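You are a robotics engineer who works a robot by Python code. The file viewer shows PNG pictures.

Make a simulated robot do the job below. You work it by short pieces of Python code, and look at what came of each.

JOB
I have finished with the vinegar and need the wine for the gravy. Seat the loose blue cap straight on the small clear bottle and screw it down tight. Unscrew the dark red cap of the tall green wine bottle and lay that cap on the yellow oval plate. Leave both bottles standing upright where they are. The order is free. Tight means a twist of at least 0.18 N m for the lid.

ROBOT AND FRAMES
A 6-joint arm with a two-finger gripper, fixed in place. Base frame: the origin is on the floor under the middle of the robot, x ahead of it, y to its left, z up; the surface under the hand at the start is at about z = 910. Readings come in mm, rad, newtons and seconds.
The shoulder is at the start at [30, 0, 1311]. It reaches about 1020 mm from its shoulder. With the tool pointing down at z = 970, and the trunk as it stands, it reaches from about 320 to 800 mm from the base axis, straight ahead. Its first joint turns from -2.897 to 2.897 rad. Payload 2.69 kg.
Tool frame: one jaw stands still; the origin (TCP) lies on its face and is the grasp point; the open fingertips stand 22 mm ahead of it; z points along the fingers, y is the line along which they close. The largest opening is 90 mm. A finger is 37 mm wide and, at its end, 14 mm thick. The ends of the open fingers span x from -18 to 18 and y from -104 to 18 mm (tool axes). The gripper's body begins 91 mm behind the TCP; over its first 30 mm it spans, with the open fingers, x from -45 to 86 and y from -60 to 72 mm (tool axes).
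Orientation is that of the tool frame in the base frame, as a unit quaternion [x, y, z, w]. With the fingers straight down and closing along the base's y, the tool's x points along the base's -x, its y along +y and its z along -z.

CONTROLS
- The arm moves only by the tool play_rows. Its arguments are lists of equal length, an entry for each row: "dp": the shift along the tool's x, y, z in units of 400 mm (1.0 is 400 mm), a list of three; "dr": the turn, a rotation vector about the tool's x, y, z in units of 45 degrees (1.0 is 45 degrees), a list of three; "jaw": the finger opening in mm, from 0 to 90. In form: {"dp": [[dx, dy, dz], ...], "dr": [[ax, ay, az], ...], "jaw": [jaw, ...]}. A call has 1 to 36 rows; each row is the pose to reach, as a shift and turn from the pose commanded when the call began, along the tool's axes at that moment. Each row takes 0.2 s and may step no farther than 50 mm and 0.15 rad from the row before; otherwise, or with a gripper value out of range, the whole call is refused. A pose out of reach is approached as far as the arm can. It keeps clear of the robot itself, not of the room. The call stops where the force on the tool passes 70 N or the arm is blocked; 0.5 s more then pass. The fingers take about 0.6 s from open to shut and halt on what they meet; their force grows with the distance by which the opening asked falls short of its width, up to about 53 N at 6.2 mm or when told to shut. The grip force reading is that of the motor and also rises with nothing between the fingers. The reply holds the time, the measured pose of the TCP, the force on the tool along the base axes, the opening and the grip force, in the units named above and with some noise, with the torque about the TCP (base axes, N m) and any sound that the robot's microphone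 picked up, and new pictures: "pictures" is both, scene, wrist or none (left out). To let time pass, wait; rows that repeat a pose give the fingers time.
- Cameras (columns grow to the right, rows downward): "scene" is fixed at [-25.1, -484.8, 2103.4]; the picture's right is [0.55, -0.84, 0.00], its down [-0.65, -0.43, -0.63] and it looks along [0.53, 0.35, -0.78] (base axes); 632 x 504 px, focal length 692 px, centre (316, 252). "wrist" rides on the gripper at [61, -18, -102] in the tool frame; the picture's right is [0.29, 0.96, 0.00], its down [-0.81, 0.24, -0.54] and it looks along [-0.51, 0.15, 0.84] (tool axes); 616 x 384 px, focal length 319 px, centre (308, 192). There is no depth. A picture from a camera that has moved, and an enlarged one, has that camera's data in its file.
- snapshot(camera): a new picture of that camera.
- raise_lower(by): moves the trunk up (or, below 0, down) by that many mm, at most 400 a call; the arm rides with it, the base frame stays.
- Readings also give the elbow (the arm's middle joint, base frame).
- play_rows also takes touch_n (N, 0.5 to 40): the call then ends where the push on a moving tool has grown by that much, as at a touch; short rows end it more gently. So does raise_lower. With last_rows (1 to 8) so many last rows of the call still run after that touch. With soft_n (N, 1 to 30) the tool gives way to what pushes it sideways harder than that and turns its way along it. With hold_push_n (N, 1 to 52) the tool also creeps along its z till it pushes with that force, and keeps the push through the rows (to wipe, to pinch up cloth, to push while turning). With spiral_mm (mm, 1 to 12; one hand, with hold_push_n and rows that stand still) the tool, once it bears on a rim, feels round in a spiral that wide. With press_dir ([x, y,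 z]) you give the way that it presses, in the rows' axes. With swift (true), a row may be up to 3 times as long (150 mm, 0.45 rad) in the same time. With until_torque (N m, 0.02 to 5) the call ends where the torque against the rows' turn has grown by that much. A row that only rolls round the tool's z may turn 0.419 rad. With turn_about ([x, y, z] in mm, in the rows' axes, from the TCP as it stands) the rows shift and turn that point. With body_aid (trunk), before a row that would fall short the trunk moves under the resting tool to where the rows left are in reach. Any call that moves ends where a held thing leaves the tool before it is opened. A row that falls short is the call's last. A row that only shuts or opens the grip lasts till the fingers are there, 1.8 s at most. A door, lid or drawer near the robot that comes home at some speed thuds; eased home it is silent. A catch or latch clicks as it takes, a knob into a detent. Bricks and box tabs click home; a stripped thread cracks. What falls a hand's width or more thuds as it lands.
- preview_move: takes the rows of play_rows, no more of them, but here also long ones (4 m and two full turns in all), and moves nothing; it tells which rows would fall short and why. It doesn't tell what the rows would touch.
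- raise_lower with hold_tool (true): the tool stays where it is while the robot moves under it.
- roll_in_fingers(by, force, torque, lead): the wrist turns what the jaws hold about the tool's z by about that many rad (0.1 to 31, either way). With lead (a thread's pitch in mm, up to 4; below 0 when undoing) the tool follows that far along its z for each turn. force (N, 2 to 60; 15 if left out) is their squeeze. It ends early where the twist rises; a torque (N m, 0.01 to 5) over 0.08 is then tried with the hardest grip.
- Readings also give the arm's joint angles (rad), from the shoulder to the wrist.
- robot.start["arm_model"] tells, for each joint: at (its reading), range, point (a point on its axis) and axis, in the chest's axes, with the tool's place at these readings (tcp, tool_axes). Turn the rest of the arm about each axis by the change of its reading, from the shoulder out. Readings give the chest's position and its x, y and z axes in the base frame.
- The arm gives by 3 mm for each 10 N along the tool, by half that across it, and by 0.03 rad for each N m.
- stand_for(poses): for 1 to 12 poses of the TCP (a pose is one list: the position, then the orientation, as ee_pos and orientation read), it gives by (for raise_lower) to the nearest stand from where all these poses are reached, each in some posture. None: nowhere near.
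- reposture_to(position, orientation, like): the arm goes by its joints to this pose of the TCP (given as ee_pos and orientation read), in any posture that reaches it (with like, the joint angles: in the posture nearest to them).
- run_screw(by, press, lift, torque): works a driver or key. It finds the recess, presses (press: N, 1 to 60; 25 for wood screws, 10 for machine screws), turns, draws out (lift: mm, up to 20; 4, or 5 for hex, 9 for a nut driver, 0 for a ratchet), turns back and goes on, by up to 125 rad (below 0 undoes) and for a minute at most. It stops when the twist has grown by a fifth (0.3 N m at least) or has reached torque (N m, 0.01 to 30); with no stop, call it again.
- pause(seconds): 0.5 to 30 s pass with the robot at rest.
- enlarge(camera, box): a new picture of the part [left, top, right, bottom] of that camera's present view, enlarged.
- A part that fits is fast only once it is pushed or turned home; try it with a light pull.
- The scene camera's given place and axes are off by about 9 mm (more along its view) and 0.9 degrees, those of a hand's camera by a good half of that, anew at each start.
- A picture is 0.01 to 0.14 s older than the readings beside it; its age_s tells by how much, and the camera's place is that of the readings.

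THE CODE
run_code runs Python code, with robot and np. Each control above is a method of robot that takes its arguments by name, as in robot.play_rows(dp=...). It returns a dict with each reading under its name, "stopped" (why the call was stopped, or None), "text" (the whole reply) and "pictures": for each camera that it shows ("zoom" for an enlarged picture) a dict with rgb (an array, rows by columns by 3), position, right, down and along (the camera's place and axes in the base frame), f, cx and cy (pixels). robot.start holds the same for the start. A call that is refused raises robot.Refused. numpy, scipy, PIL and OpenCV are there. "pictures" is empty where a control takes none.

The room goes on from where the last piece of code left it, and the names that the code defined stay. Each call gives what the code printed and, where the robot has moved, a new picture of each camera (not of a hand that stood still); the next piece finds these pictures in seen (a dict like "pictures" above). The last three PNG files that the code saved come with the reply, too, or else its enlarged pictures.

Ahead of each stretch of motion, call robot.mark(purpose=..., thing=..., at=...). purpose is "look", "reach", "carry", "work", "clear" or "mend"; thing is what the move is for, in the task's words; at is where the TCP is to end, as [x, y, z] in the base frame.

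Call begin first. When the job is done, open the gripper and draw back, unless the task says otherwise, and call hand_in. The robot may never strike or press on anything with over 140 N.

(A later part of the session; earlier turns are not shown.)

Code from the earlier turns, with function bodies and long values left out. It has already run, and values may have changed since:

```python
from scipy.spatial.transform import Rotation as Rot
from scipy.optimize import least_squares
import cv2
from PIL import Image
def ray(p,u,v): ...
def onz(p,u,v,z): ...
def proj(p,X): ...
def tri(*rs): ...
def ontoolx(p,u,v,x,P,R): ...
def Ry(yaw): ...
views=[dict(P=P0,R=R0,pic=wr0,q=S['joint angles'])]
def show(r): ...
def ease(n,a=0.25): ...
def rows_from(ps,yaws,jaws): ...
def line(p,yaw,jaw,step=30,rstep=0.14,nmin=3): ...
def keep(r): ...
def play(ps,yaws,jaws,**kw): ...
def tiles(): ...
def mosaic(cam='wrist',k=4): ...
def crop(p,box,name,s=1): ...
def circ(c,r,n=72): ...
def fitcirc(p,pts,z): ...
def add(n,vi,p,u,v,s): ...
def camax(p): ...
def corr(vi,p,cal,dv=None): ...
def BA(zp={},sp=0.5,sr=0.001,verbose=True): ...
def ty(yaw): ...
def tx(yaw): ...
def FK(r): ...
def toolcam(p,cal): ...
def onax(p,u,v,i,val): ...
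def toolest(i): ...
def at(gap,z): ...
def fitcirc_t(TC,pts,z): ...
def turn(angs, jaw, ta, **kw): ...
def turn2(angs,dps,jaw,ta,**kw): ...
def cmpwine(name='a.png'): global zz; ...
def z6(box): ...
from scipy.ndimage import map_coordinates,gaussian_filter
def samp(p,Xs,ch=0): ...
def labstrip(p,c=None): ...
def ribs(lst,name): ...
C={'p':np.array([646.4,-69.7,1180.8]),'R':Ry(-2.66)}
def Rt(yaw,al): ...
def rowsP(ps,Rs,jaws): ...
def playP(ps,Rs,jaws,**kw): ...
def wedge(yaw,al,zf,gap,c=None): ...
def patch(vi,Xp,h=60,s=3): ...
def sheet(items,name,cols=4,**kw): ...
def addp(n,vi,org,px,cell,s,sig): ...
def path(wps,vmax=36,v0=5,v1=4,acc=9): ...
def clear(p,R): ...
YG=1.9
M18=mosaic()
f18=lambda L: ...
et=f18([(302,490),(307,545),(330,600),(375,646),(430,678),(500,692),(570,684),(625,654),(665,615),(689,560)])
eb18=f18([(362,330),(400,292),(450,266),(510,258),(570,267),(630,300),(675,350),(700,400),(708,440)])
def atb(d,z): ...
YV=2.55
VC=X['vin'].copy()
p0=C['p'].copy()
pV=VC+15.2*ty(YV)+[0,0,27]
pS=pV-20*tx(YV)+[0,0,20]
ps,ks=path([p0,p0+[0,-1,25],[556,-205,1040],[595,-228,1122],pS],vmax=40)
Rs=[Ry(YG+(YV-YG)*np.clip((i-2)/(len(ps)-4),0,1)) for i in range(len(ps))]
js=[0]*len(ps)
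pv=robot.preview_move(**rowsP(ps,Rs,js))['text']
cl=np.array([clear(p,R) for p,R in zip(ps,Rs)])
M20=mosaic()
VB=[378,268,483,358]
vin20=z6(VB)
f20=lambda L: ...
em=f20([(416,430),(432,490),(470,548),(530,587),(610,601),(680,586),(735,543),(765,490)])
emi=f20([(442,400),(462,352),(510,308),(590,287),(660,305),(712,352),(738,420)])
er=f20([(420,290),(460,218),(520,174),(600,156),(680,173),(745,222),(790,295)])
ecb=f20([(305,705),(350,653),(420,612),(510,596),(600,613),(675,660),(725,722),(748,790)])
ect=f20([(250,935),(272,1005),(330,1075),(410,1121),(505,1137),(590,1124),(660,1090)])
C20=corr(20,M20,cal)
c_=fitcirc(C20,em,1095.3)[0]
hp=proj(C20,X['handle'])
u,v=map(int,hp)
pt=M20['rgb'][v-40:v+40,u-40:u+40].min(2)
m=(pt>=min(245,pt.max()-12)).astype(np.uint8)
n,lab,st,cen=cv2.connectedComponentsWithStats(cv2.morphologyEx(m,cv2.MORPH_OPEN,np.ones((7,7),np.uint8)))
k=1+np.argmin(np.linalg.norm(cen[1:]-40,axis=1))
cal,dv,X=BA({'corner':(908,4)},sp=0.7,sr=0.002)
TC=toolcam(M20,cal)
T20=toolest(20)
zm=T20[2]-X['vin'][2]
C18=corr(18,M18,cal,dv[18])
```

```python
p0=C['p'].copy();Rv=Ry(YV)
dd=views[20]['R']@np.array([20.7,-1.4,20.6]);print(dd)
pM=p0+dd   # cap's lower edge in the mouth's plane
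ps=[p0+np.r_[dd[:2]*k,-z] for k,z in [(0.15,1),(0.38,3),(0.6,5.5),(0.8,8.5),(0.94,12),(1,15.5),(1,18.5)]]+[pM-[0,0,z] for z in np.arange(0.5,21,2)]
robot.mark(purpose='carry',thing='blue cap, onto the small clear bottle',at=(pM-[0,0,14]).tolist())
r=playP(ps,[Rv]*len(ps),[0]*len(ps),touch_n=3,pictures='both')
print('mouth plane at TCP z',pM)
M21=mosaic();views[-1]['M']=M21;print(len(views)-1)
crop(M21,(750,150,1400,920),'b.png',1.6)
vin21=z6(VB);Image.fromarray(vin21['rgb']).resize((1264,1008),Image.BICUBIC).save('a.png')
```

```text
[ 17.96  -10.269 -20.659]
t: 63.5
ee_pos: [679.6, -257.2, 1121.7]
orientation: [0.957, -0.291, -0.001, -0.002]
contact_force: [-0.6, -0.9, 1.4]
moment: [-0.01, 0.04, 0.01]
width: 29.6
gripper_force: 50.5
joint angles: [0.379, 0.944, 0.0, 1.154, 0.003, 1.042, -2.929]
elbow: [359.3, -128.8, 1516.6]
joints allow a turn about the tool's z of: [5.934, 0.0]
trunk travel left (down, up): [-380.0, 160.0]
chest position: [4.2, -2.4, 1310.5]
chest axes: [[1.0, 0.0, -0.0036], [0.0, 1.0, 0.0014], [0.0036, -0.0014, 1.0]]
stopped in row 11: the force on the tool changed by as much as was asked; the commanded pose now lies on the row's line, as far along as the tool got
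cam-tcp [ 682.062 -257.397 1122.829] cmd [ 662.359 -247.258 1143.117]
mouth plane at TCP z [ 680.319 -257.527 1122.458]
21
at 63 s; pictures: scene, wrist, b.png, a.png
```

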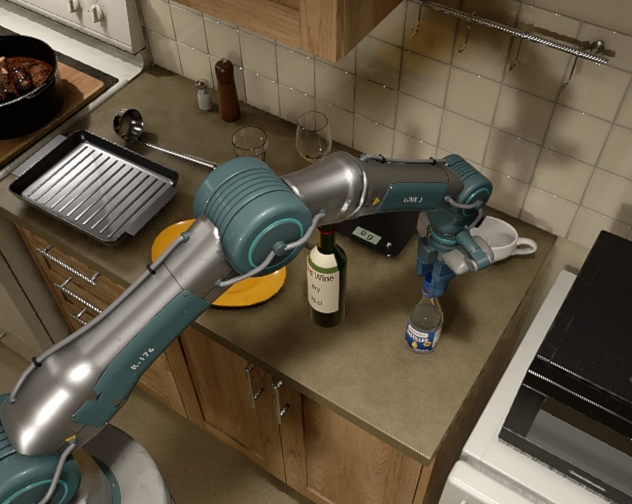

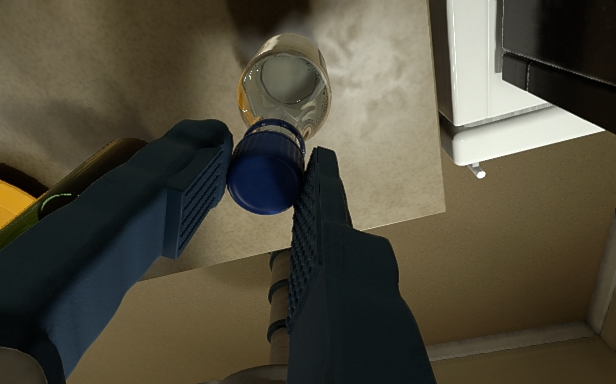

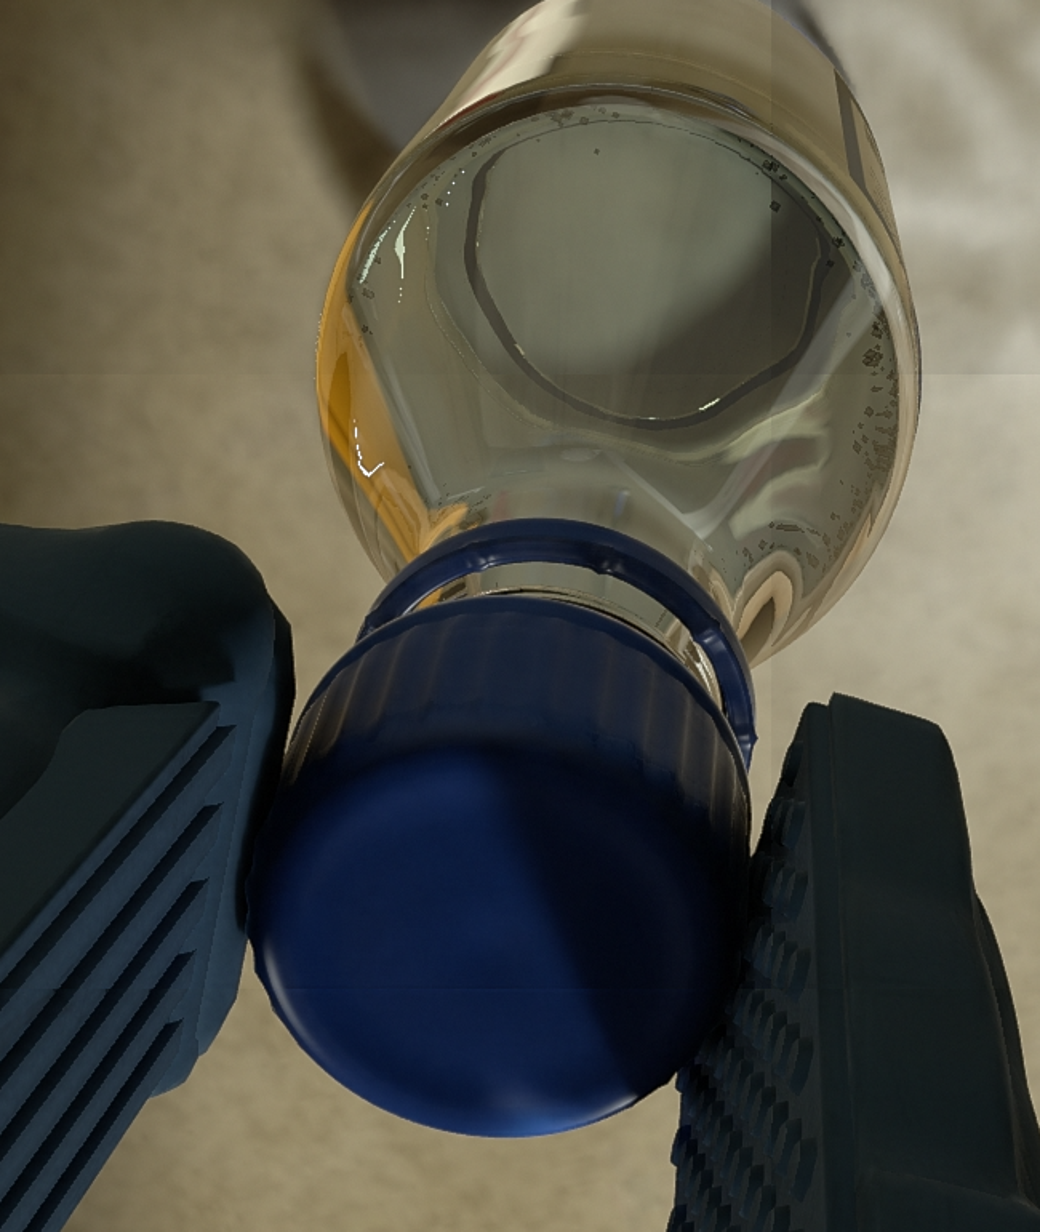

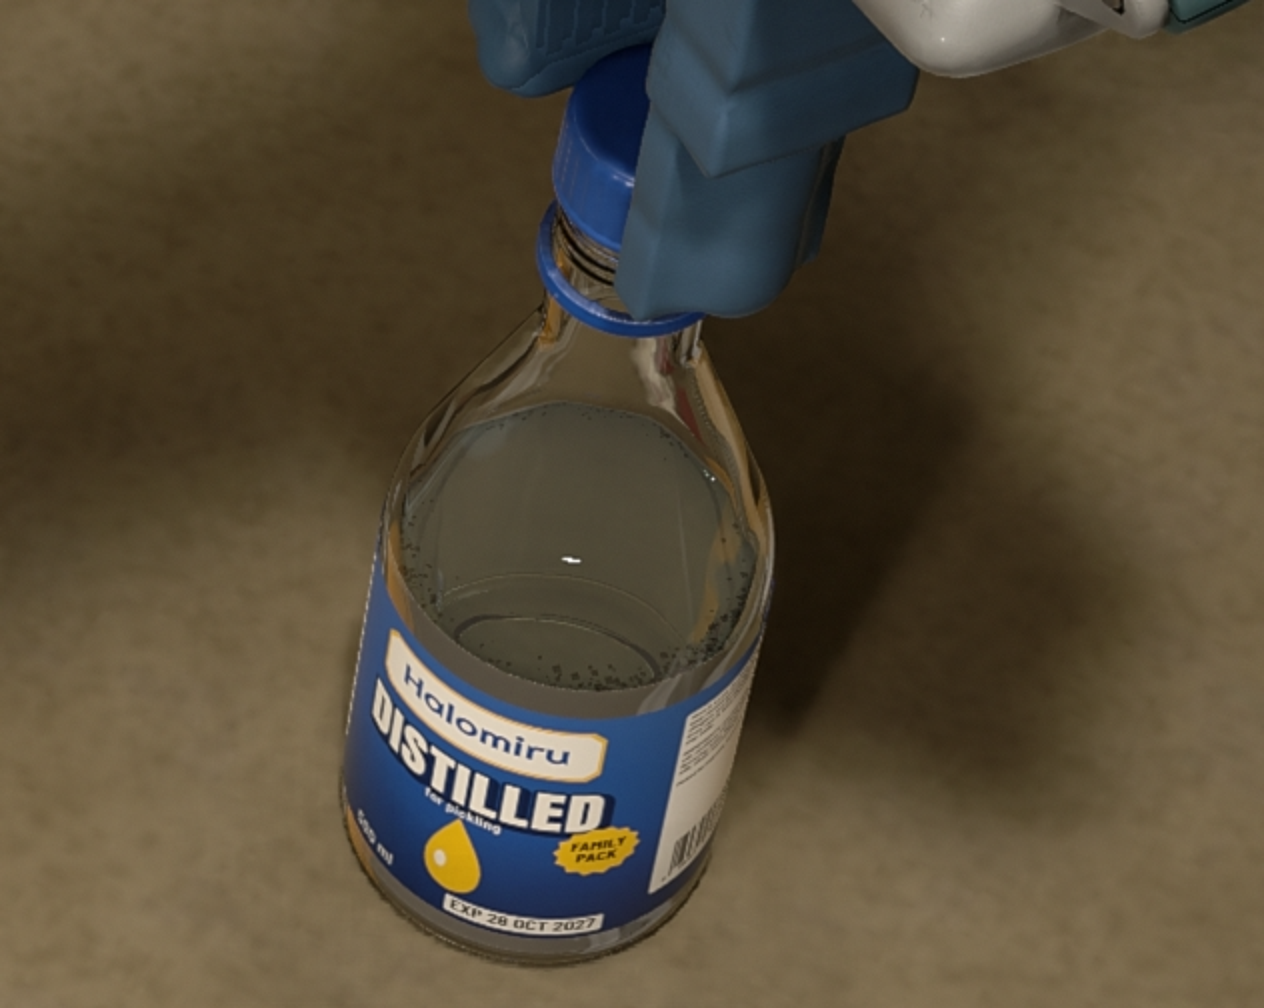

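```python
def refine(M,TCx,c,R,z,a0,a1,n=60,w=0.9,mode='blue'):
    # strongest colour edge along radial lines round a predicted circle
    pts=[];I=M['rgb'].astype(float)+6
    G=gaussian_filter(np.log(I[...,2]/I[...,0]),0.8)
    for a in np.linspace(a0,a1,n):
        rr=np.linspace(R-w,R+w,61);Xs=np.stack([c[0]+rr*np.cos(a),c[1]+rr*np.sin(a),0*rr+z],1);uv=proj(TCx,Xs)
        g=map_coordinates(G,[uv[:,1]-.5,uv[:,0]-.5],order=1);k=np.argmin(np.gradient(g));pts.append(uv[k])
    return pts
def fitR(TCx,pts,z,R=None):
    Xs=np.array([onax(TCx,u,v,2,z)[:2] for u,v in pts])
    s=least_squares(lambda q:np.hypot(*(Xs-q[:2]).T)-q[2],np.r_[Xs.mean(0)-[10,0],15],loss='cauchy',f_scale=0.08);return s.x,round(float(np.median(abs(s.fun))),3)
er21=f20([(375,605),(415,560),(470,529),(545,518),(620,535),(690,580),(735,640)])
print(fitcirc_t(TC,er21,45))
c21=fitcirc_t(TC,er21,45)[0]
p21=refine(M21,TC,c21,c21[2],45,-1.05,1.1);p20=refine(M20,TC,(20.76,-16.99),15.5,65.58,-1.2,1.3)
pc=refine(M20,TC,(-0.18,-15.26),16.07,27,-0.95,1.3)
for z in (64.4,66.4,68.4): print('ring20',z,fitR(TC,p20,z))
for z in (43,45,47): print('ring21',z,fitR(TC,p21,z))
for z in (26,27,28): print('cap',z,fitR(TC,pc,z))
print(views[21]['R'].T@[0,0,-1],views[20]['R'].T@[0,0,-1])
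Image.fromarray(np.hstack([vin21['rgb'][10:200,250:400],vin20['rgb'][10:200,250:400]])).resize((1500,950),Image.BICUBIC).save('a.png')
```

```text
(array([ -0.467, -14.595,  15.362]), np.float64(0.057675159397079866))
ring20 64.4 (array([ 21.293, -16.884,  15.16 ]), 0.153)
ring20 66.4 (array([ 19.534, -16.769,  15.893]), 0.04)
ring20 68.4 (array([ 20.142, -16.857,  15.531]), 0.157)
ring21 43 (array([  0.765, -14.685,  14.847]), 0.059)
ring21 45 (array([ -0.187, -14.637,  15.057]), 0.06)
ring21 47 (array([ -1.139, -14.589,  15.267]), 0.061)
cap 26 (array([  0.441, -15.307,  15.771]), 0.021)
cap 27 (array([ -0.102, -15.285,  15.897]), 0.021)
cap 28 (array([ -0.645, -15.263,  16.023]), 0.021)
[0.003 0.003 1.   ] [0.003 0.003 1.   ]
at 63 s; pictures: a.png
```

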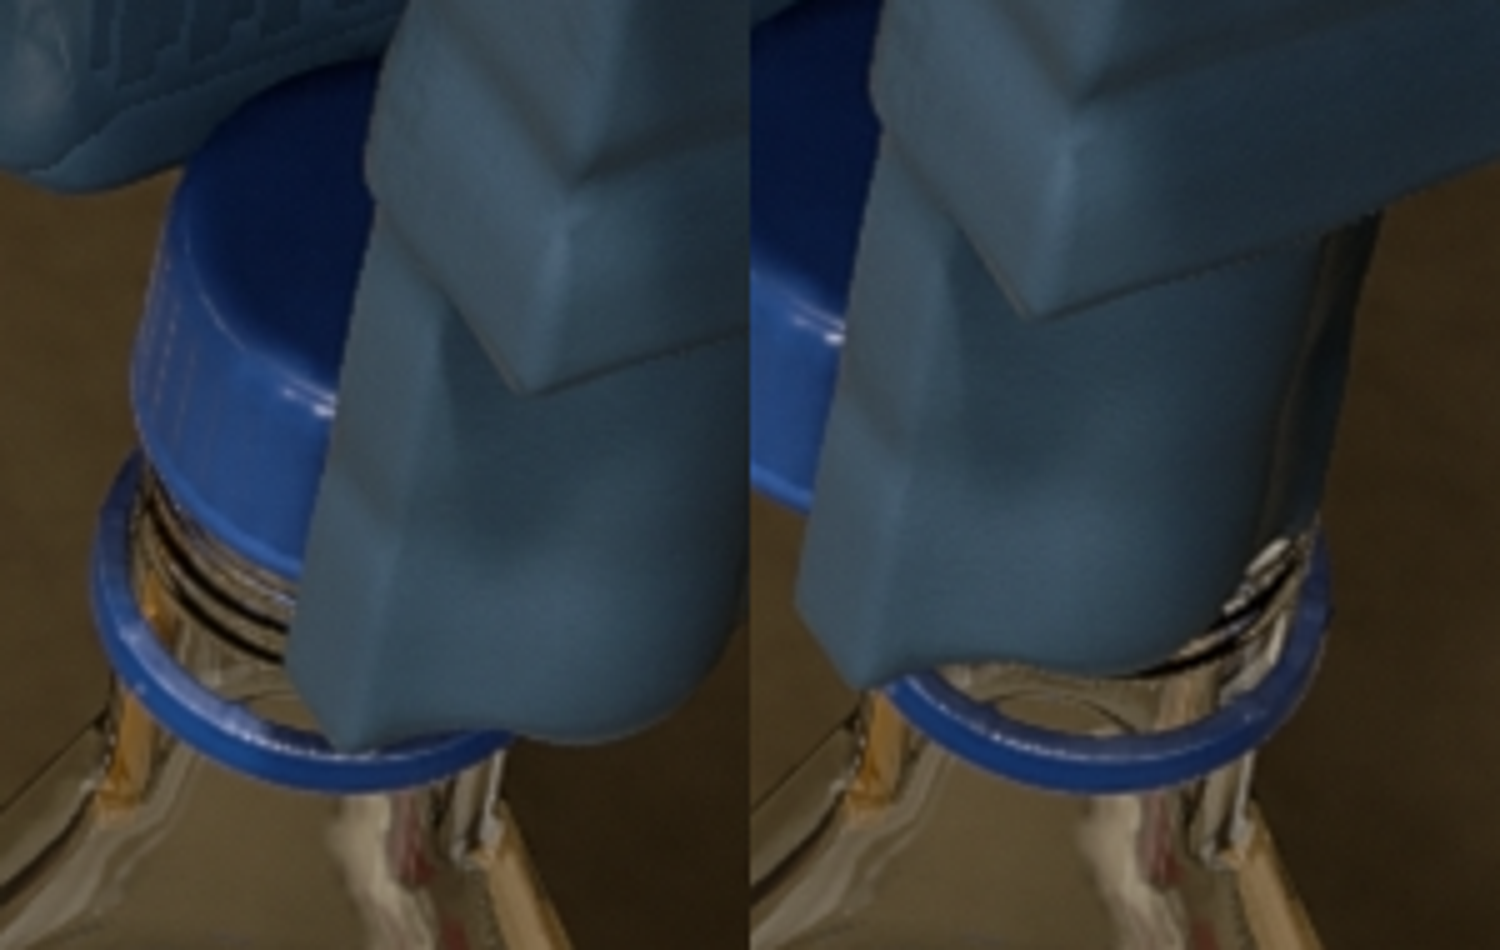

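```python
CV=corr('s',vin21,cal);ax=X['vin'][:2]
def side(u,v):
    o,d=ray(CV,u,v);h=d[:2]/np.linalg.norm(d[:2]);n=np.array([h[1],-h[0]]);return (o[:2]-ax)@n,n
def leftedge(img,v,u0,u1,sgn=1):
    I=img.astype(float)+6;g=gaussian_filter(I[...,2]-I[...,0],0.5)[v,u0:u1];gr=sgn*np.diff(g);k=np.argmax(gr)
    w=np.clip(gr[max(k-1,0):k+2],0,None);return u0+1+(np.arange(max(k-1,0),max(k-1,0)+len(w))*w).sum()/w.sum()
print('ring L',[round(side(leftedge(vin21['rgb'],v,262,274),v+.5)[0],2) for v in range(112,136,3)])
print('ring R',[round(side(leftedge(vin20['rgb'],v,360,372,-1),v+.5)[0],2) for v in range(125,143,2)])
print('cap L',[round(side(leftedge(vin21['rgb'],v,271,290),v+.5)[0],2) for v in range(48,98,4)])
n=side(270,120)[1];print(n,n@tx(YV),n@ty(YV))
# far background shift between views 20 and 21 gives the tilt change
for vi in (20,21):
    M=views[vi]['M'];hp=proj(corr(vi,M,cal),X['handle']);u,v=map(int,hp);pt=M['rgb'][v-40:v+40,u-40:u+40].min(2);m=(pt>=min(245,pt.max()-12)).astype(np.uint8)
    n_,lab,st,cen=cv2.connectedComponentsWithStats(cv2.morphologyEx(m,cv2.MORPH_OPEN,np.ones((7,7),np.uint8)));k=1+np.argmin(np.linalg.norm(cen[1:]-40,axis=1));print(hp,cen[k]+[u-39.5,v-39.5])
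def draw(M,TCx,circs,box,name,s=3):
    im=Image.fromarray(M['rgb']).crop(box);im=np.array(im.resize((im.width*s,im.height*s),Image.BICUBIC))
    for c,R,z,col in circs:
        for uv in proj(TCx,circ([c[0],c[1],z],R,90)): cv2.circle(im,(int(round((uv[0]-box[0])*s-.5)),int(round((uv[1]-box[1])*s-.5))),1,col,-1)
    Image.fromarray(im).save(name)
draw(M20,TC,[((20.5,-16.61),13.1,48.3,(255,0,0)),((20.52,-16.98),15.57,66.4,(0,255,0))],(980,220,1280,550),'a.png')
draw(M21,TC,[((-0.7,-14.6),15.57,45,(0,255,0)),((-0.18,-15.26),16.06,27,(255,255,0))],(900,450,1260,700),'b.png')
```

```text
ring L [np.float64(-14.78), np.float64(-14.66), np.float64(-14.78), np.float64(-14.86), np.float64(-14.71), np.float64(-14.51), np.float64(-14.07), np.float64(-13.86)]
ring R [np.float64(15.92), np.float64(16.07), np.float64(16.21), np.float64(16.35), np.float64(16.45), np.float64(16.3), np.float64(16.15), np.float64(16.23), np.float64(16.08)]
cap L [np.float64(-13.81), np.float64(-14.15), np.float64(-13.98), np.float64(-14.05), np.float64(-14.13), np.float64(-14.23), np.float64(-14.29), np.float64(-14.63), np.float64(-14.51), np.float64(-14.5), np.float64(-14.25), np.float64(-13.74), np.float64(-13.19)]
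Traceback (most recent call last):
  File "code42", line 11, in <module>
    n=side(270,120)[1];print(n,n@tx(YV),n@ty(YV))
                               ~^~~~~~~
ValueError: matmul: Input operand 1 has a mismatch in its core dimension 0, with gufunc signature (n?,k),(k,m?)->(n?,m?) (size 3 is different from 2)
at 63 s; pictures: none, as the robot has not moved
```

```python
C['p']=np.r_[pM[:2],1121.5]
p0=C['p'].copy();sh=-1.0*tx(YV)+0.8*ty(YV)
ps=[p0+0.3*sh+[0,0,1.0],p0+sh+[0,0,1.2],p0+sh+[0,0,0.4]]+[p0+sh-[0,0,z] for z in [0.6,1.8,3.4,5.4,7.4,9.4,11.2,12.8,14.4,16,17.6,19]]
robot.mark(purpose='carry',thing='blue cap, onto the small clear bottle',at=(p0+sh-[0,0,13]).tolist())
r=playP(ps,[Rv]*len(ps),[0]*len(ps),touch_n=4,pictures='both')
M22=mosaic();views[-1]['M']=M22;print(len(views)-1)
crop(M22,(750,150,1400,920),'b.png',1.6)
vin22=z6(VB);Image.fromarray(vin22['rgb']).resize((1264,1008),Image.BICUBIC).save('a.png')
```

```text
t: 66.4
ee_pos: [679.2, -256.8, 1110.7]
orientation: [0.957, -0.291, -0.001, -0.002]
contact_force: [0.1, -0.8, -0.5]
moment: [-0.04, 0.0, -0.01]
width: 29.6
gripper_force: 50.8
joint angles: [0.379, 0.951, 0.0, 1.171, 0.003, 1.018, -2.932]
elbow: [360.3, -132.1, 1516.9]
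joints allow a turn about the tool's z of: [5.934, 0.0]
trunk travel left (down, up): [-380.0, 160.0]
chest position: [6.6, -1.8, 1311.2]
chest axes: [[1.0, 0.0, -0.004], [0.0, 1.0, 0.0014], [0.004, -0.0014, 1.0]]
stopped in row 12: the force on the tool changed by as much as was asked; the commanded pose now lies on the row's line, as far along as the tool got
cam-tcp [ 678.862 -257.797 1110.329] cmd [ 680.319 -257.527 1121.5  ]
22
at 66 s; pictures: scene, wrist, b.png, a.png
```

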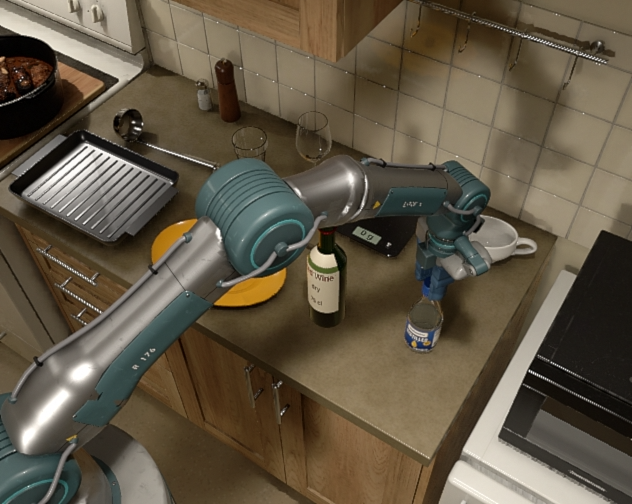

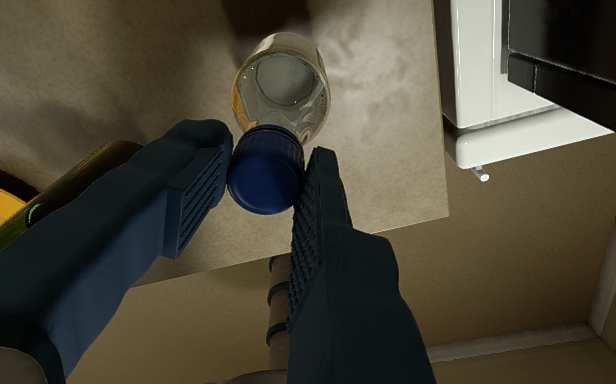

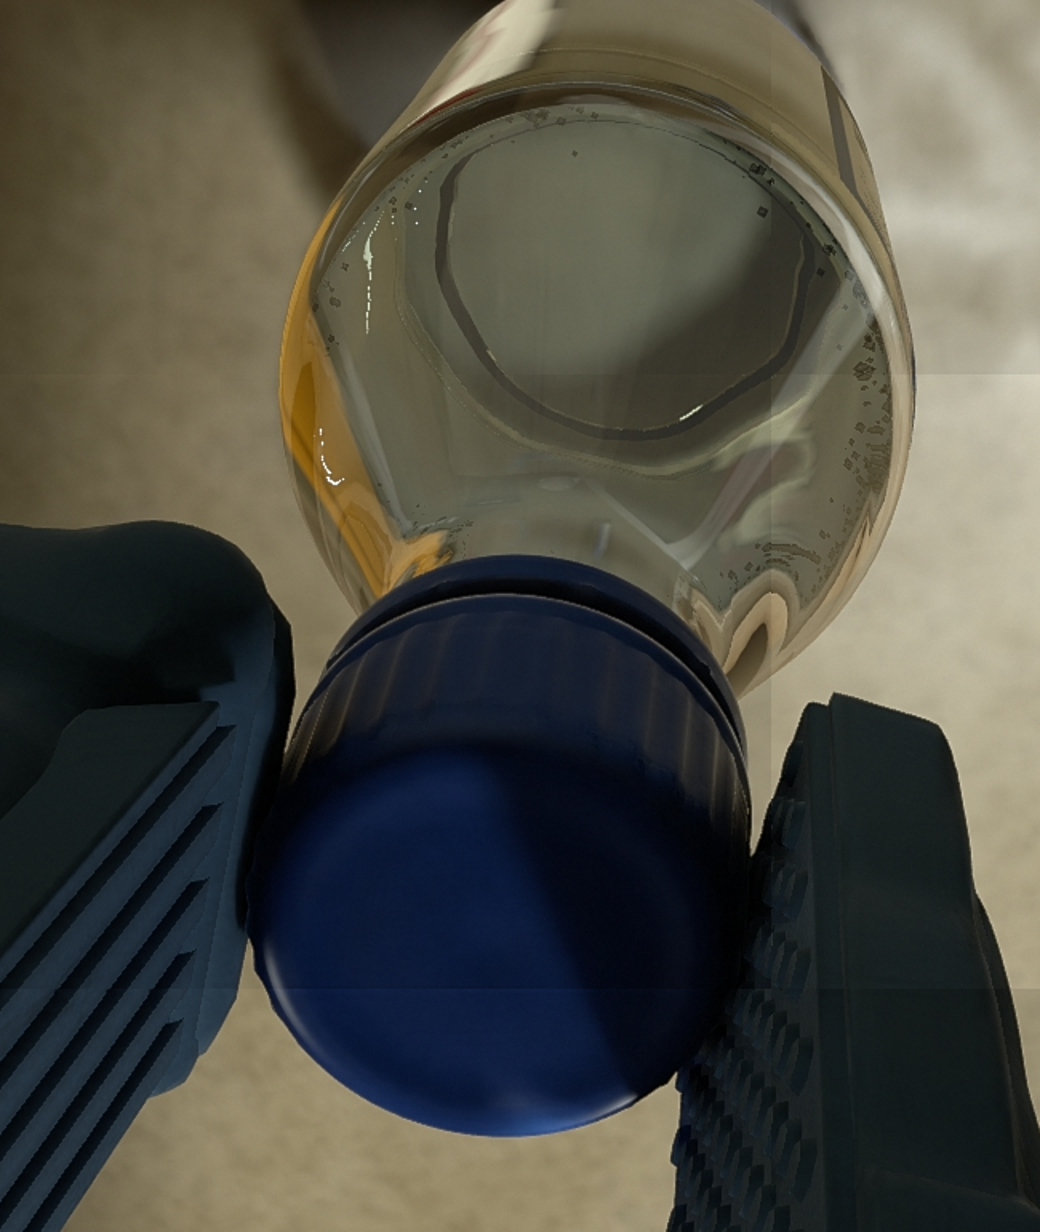

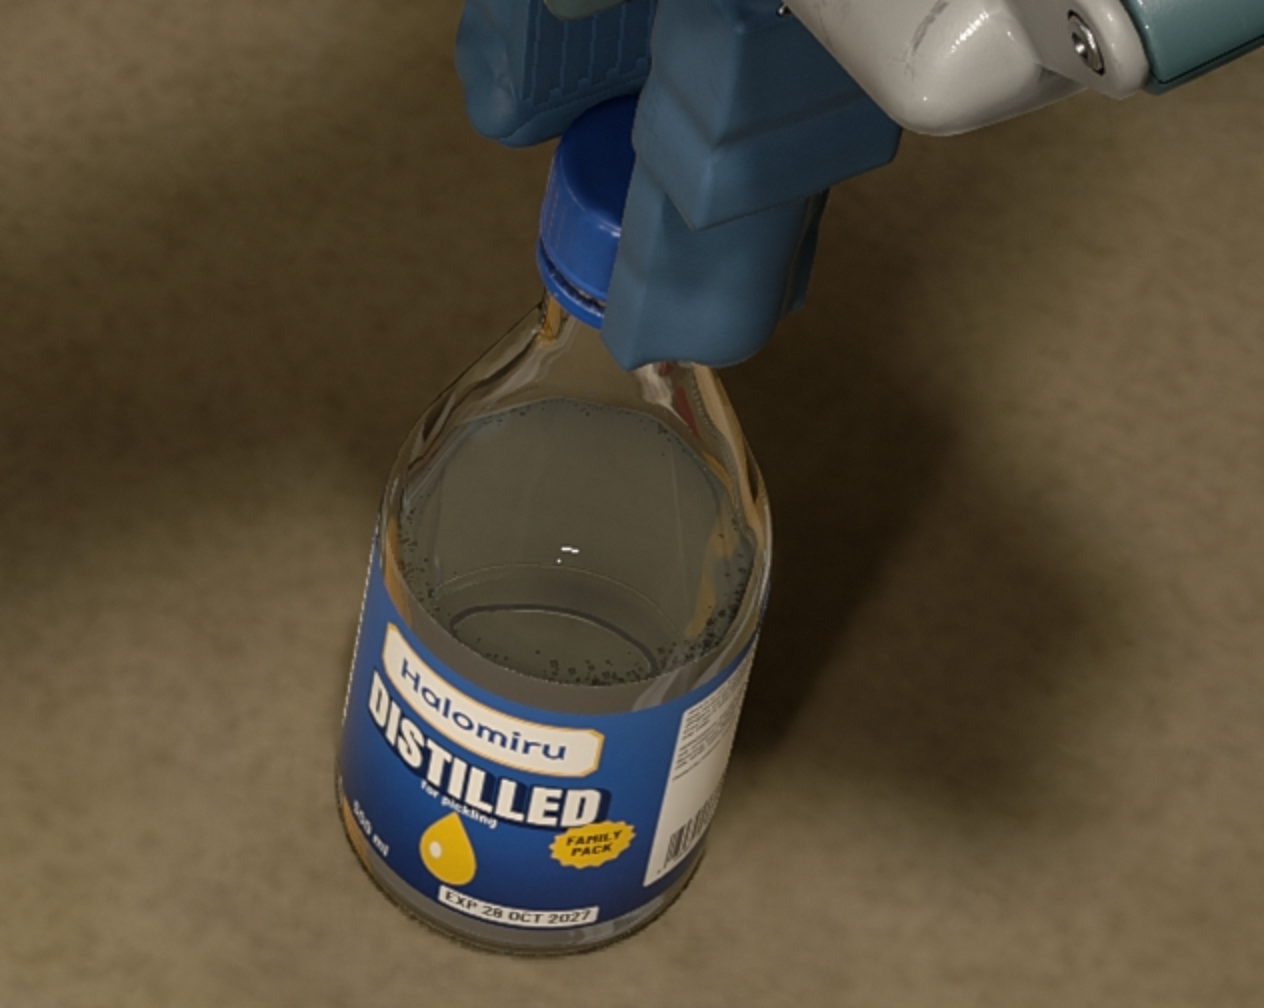

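```python
C['p']=np.r_[(p0+sh)[:2],1110.2]
TB=np.array([-0.2,-15.25,20.0])
cV=C['p']+C['R'].apply(TB)
def screw(a,P,al=0.012):
    R=Rt(YV-a,al);return cV+[-0.055*P,-0.008*P,-0.5*a-P/1.9]-R.apply(TB),R
angs=np.cumsum([0.02,0.07,0.12]+[0.146]*23+[0.08])
seq=[screw(a,min(20,4+3*i),0.014*min(1,(i+1)/4)) for i,a in enumerate(angs)]
ps,Rs=zip(*seq)
pv=robot.preview_move(**rowsP(ps,Rs,[0]*len(ps)))['text'];print(pv,angs[-1],np.min([clear(p,R)[0] for p,R in seq]));assert 'every row' in pv
robot.mark(purpose='work',thing='blue cap on the small clear bottle',at=screw(angs[-1],0)[0].tolist())
r=playP(ps,Rs,[0]*len(ps),until_torque=0.25,pictures='both');A=angs[-1]
M23=mosaic();views[-1]['M']=M23
def cmpvin(lst,name='a.png'): Image.fromarray(np.hstack([v['rgb'][:,150:420] for v in lst])).resize((486*len(lst),907),Image.BICUBIC).save(name)
vin23=z6(VB);cmpvin([vin20,vin22,vin23])
def cmpw(a,b,name='b.png'):
    im=np.hstack([a['rgb'][450:900,850:1300],b['rgb'][450:900,850:1300]]).astype(float)
    Image.fromarray((255*(im/255)**0.7).astype(np.uint8)).resize((1400,700),Image.BICUBIC).save(name)
cmpw(M22,M23)
```

```text
every row is in reach 3.647999999999999 72.0
t: 72.1
ee_pos: [701.3, -237.7, 1108.0]
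orientation: [0.521, 0.853, 0.006, 0.007]
contact_force: [1.9, -0.3, 18.0]
moment: [-0.01, 0.1, 0.04]
width: 29.6
gripper_force: 50.9
joint angles: [0.344, 0.99, 0.0, 1.103, 0.012, 1.03, 0.749]
elbow: [369.9, -122.3, 1500.5]
joints allow a turn about the tool's z of: [2.269, -3.665]
trunk travel left (down, up): [-380.0, 160.0]
chest position: [3.4, -0.5, 1311.1]
chest axes: [[1.0, 0.0, -0.0027], [0.0, 1.0, 0.0007], [0.0027, -0.0007, 1.0]]
cam-tcp [ 702.28  -236.716 1108.986] cmd [ 699.517 -238.029 1098.061]
at 72 s; pictures: scene, wrist, a.png, b.png
```

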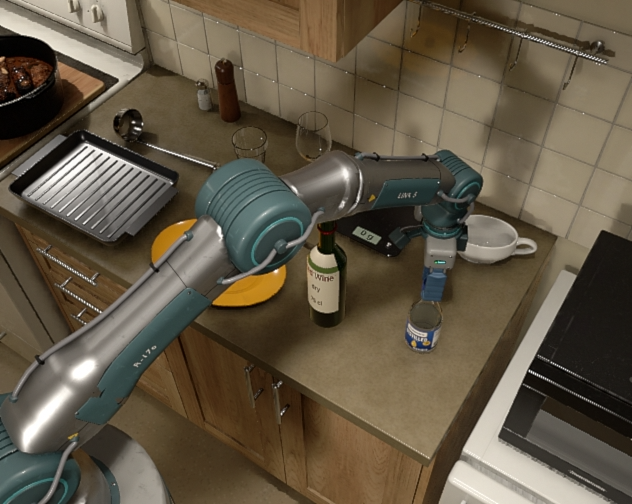

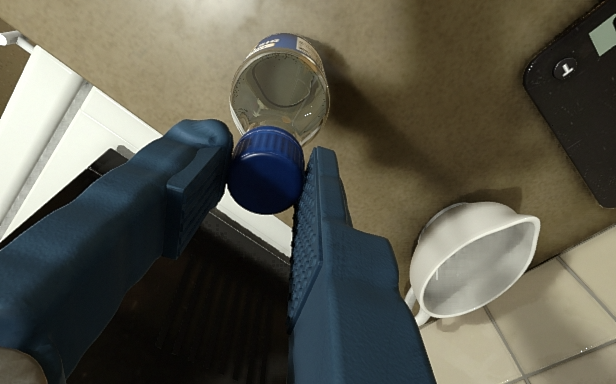

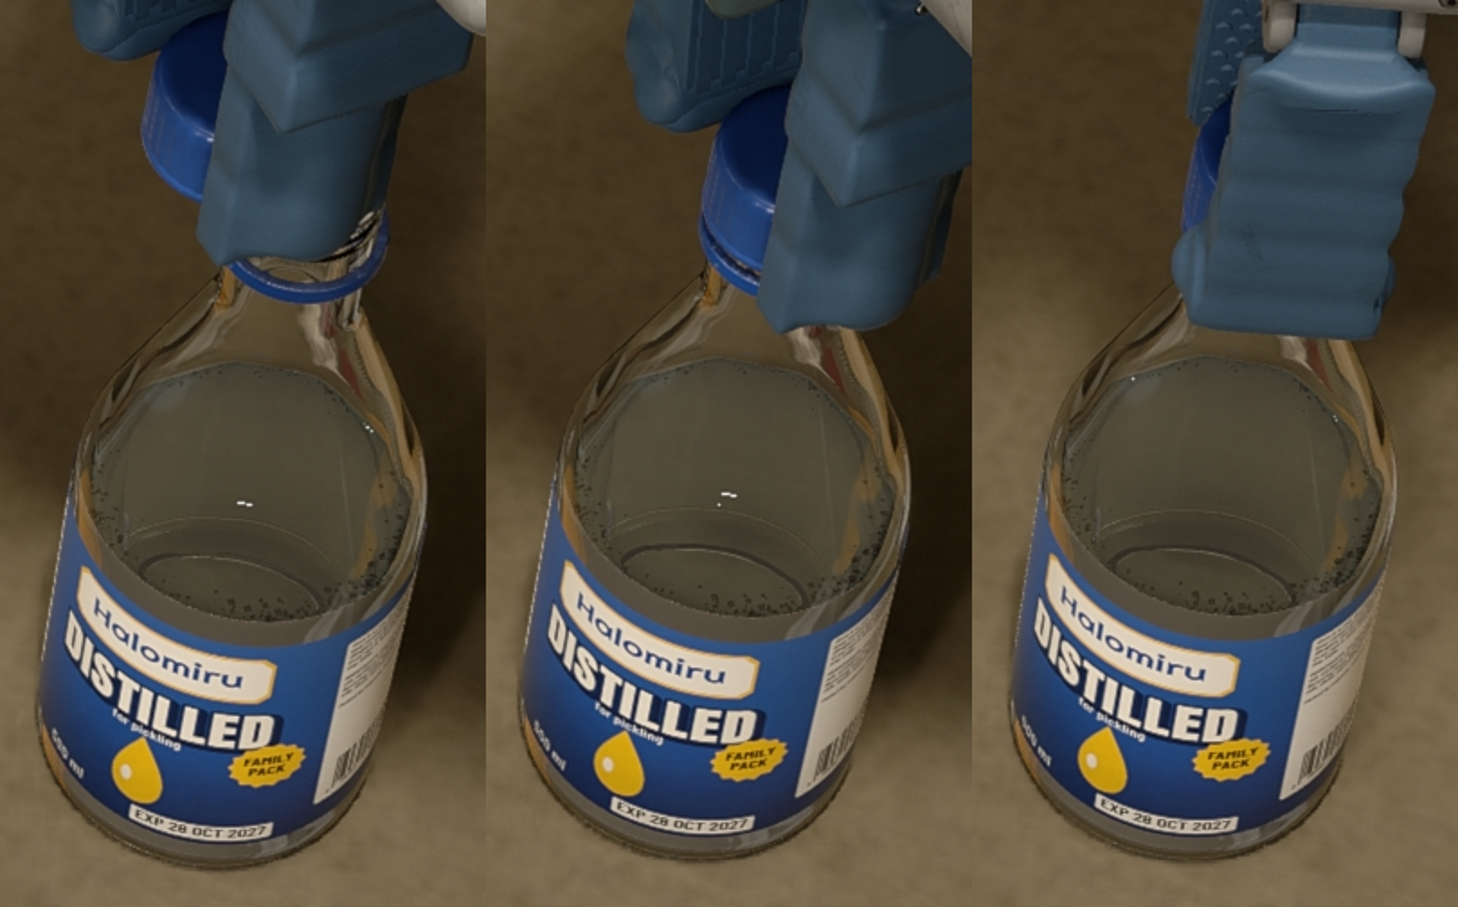

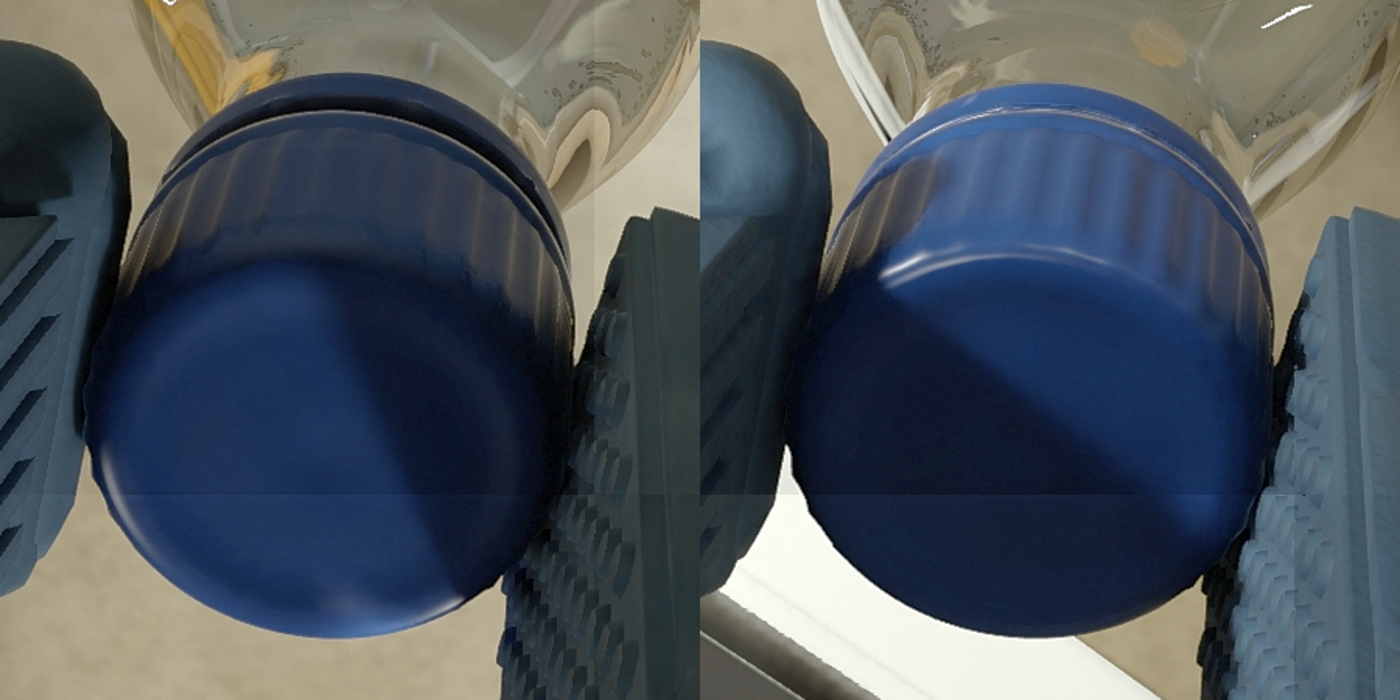

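```python
angs=A+np.cumsum([0.06]+[0.11]*19+[0.06])
seq=[screw(a,min(31,22+2.5*i),0.016) for i,a in enumerate(angs)]
ps,Rs=zip(*seq)
pv=robot.preview_move(**rowsP(ps,Rs,[0]*len(ps)))['text'];print(pv,angs[-1],np.min([clear(p,R)[0] for p,R in seq]));assert 'every row' in pv
robot.mark(purpose='work',thing='blue cap on the small clear bottle',at=screw(5.3,0)[0].tolist())
r=playP(ps,Rs,[0]*len(ps),until_torque=0.25,pictures='both')
M24=mosaic();views[-1]['M']=M24
vin24=z6(VB);cmpvin([vin20,vin23,vin24]);cmpw(M23,M24)
```

```text
every row is in reach 5.858 69.0
t: 74.8
ee_pos: [702.9, -254.4, 1107.5]
orientation: [0.882, 0.472, 0.003, 0.006]
contact_force: [-0.2, -0.6, 2.8]
moment: [-0.08, -0.01, -0.01]
width: 29.6
gripper_force: 50.4
joint angles: [0.36, 1.005, 0.0, 1.07, -0.005, 1.049, 1.801]
elbow: [370.7, -129.1, 1496.6]
joints allow a turn about the tool's z of: [1.222, -4.712]
trunk travel left (down, up): [-380.0, 160.0]
chest position: [4.9, -2.0, 1310.8]
chest axes: [[1.0, 0.0, -0.0038], [0.0, 1.0, 0.0013], [0.0038, -0.0013, 1.0]]
stopped in row 11: the torque grew by the amount asked; the commanded pose is now the measured one
cam-tcp [ 702.798 -254.092 1106.577] cmd [ 699.517 -238.029 1098.061]
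at 75 s; pictures: scene, wrist, a.png, b.png
```

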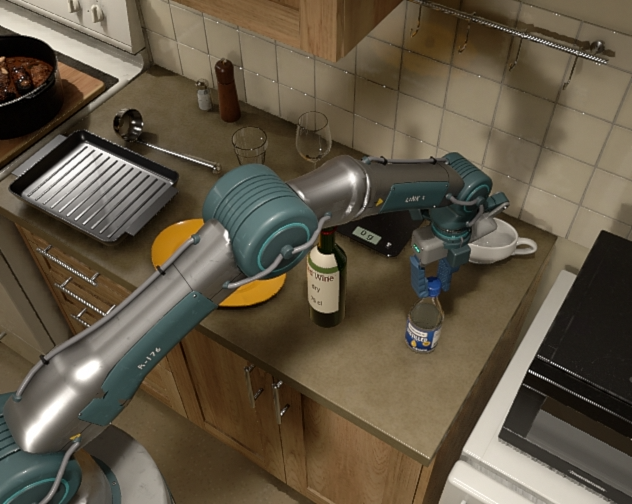

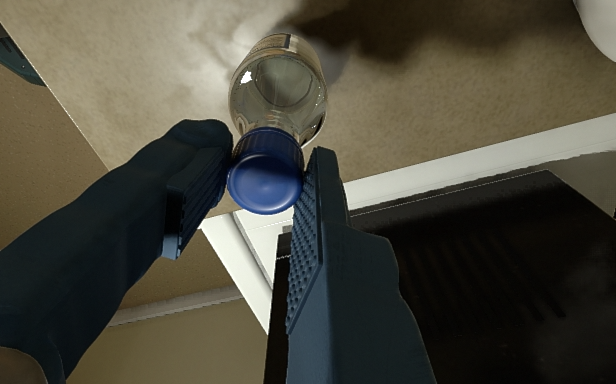

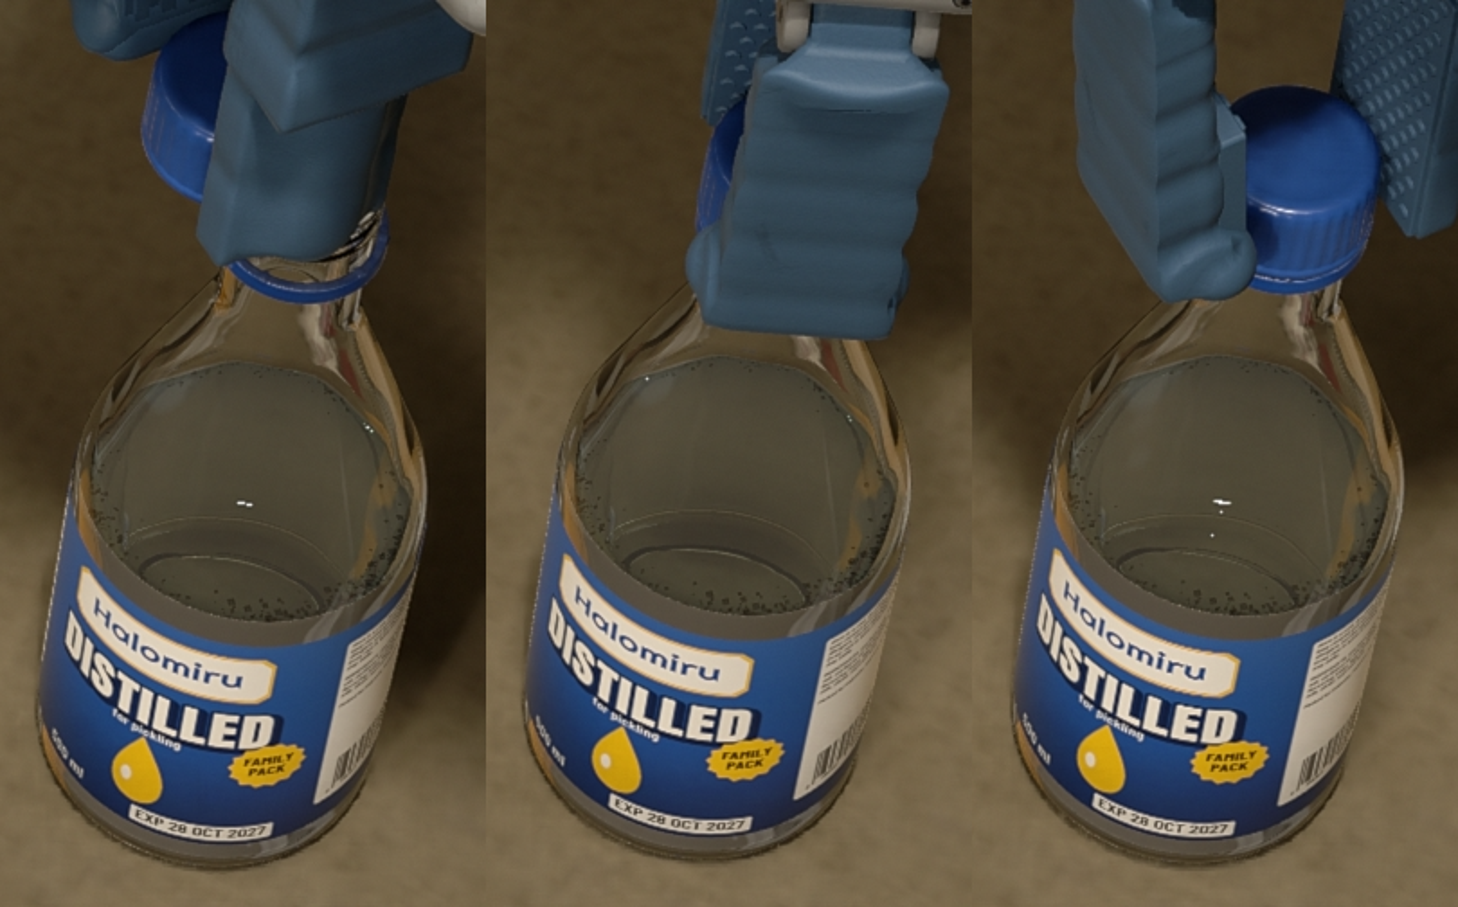

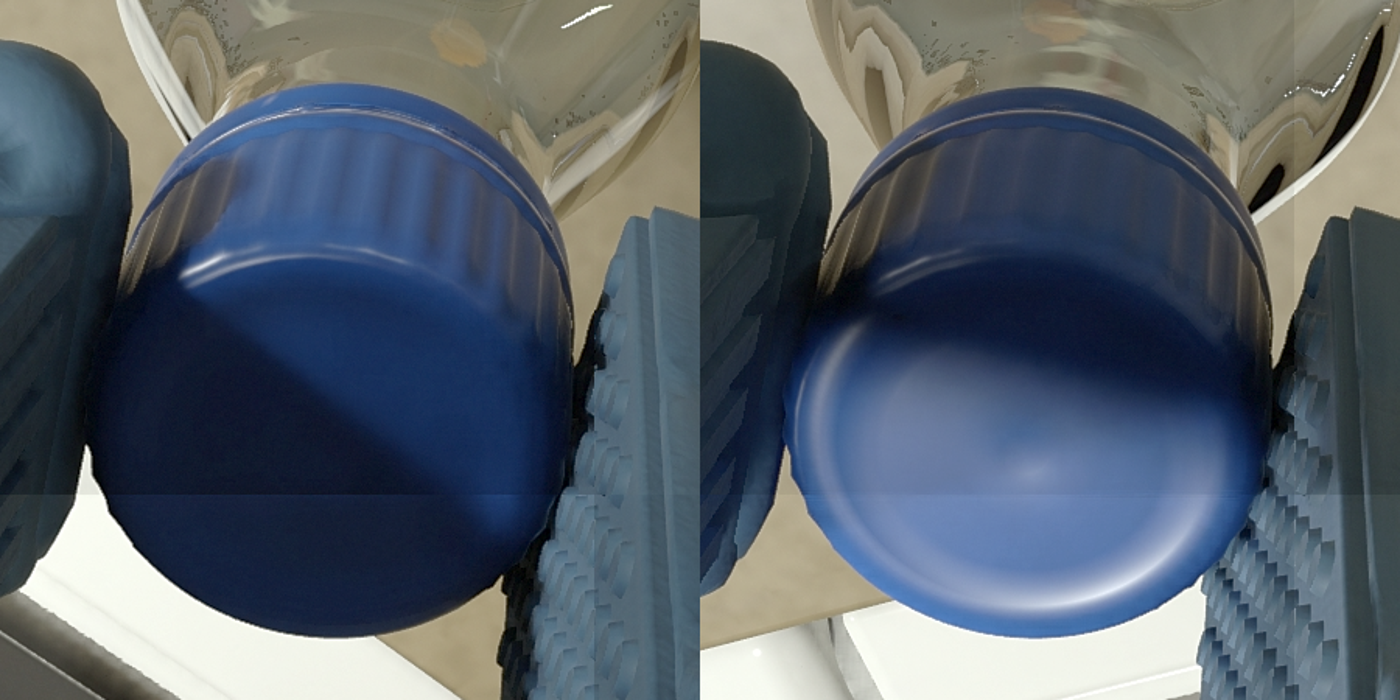

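```python
C['p']=np.array([702.8,-254.25,1107.0]);C['R']=Rot.from_quat(r['orientation'])
c0_=C['p']+C['R'].apply(TB);R0_=C['R']
def snug(a,P):
    R=Rot.from_euler('z',-a)*R0_;return c0_+[-0.06*P,-0.005*P,-P/1.9]-R.apply(TB),R
seq=[snug(a,P) for a,P in [(0,6),(0,16),(0.01,25),(0.04,29),(0.08,29),(0.115,29),(0.14,29),(0.14,29),(0.14,29)]]
ps,Rs=zip(*seq)
robot.mark(purpose='work',thing='blue cap on the small clear bottle',at=snug(0.14,0)[0].tolist())
r=playP(ps,Rs,[0]*len(ps),pictures='both')
M25=mosaic();views[-1]['M']=M25
vin25=z6(VB);cmpvin([vin20,vin24,vin25]);cmpw(M24,M25)
```

```text
t: 76.7
ee_pos: [700.5, -255.7, 1107.2]
orientation: [0.91, 0.415, 0.006, 0.007]
contact_force: [0.0, 1.4, 30.5]
mean force: [0.18, 1.84, 30.39]
moment: [0.23, 0.29, 0.28]
width: 29.6
gripper_force: 50.6
joint angles: [0.363, 1.012, 0.0, 1.063, -0.002, 1.044, 1.922]
elbow: [372.2, -130.5, 1492.7]
joints allow a turn about the tool's z of: [1.047, -4.887]
trunk travel left (down, up): [-380.0, 160.0]
chest position: [1.1, -0.2, 1310.3]
chest axes: [[1.0, 0.0, -0.0011], [0.0, 1.0, 0.0], [0.0011, 0.0, 1.0]]
cam-tcp [ 701.123 -255.146 1107.43 ] cmd [ 699.801 -256.071 1091.737]
at 77 s; pictures: scene, wrist, a.png, b.png
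```

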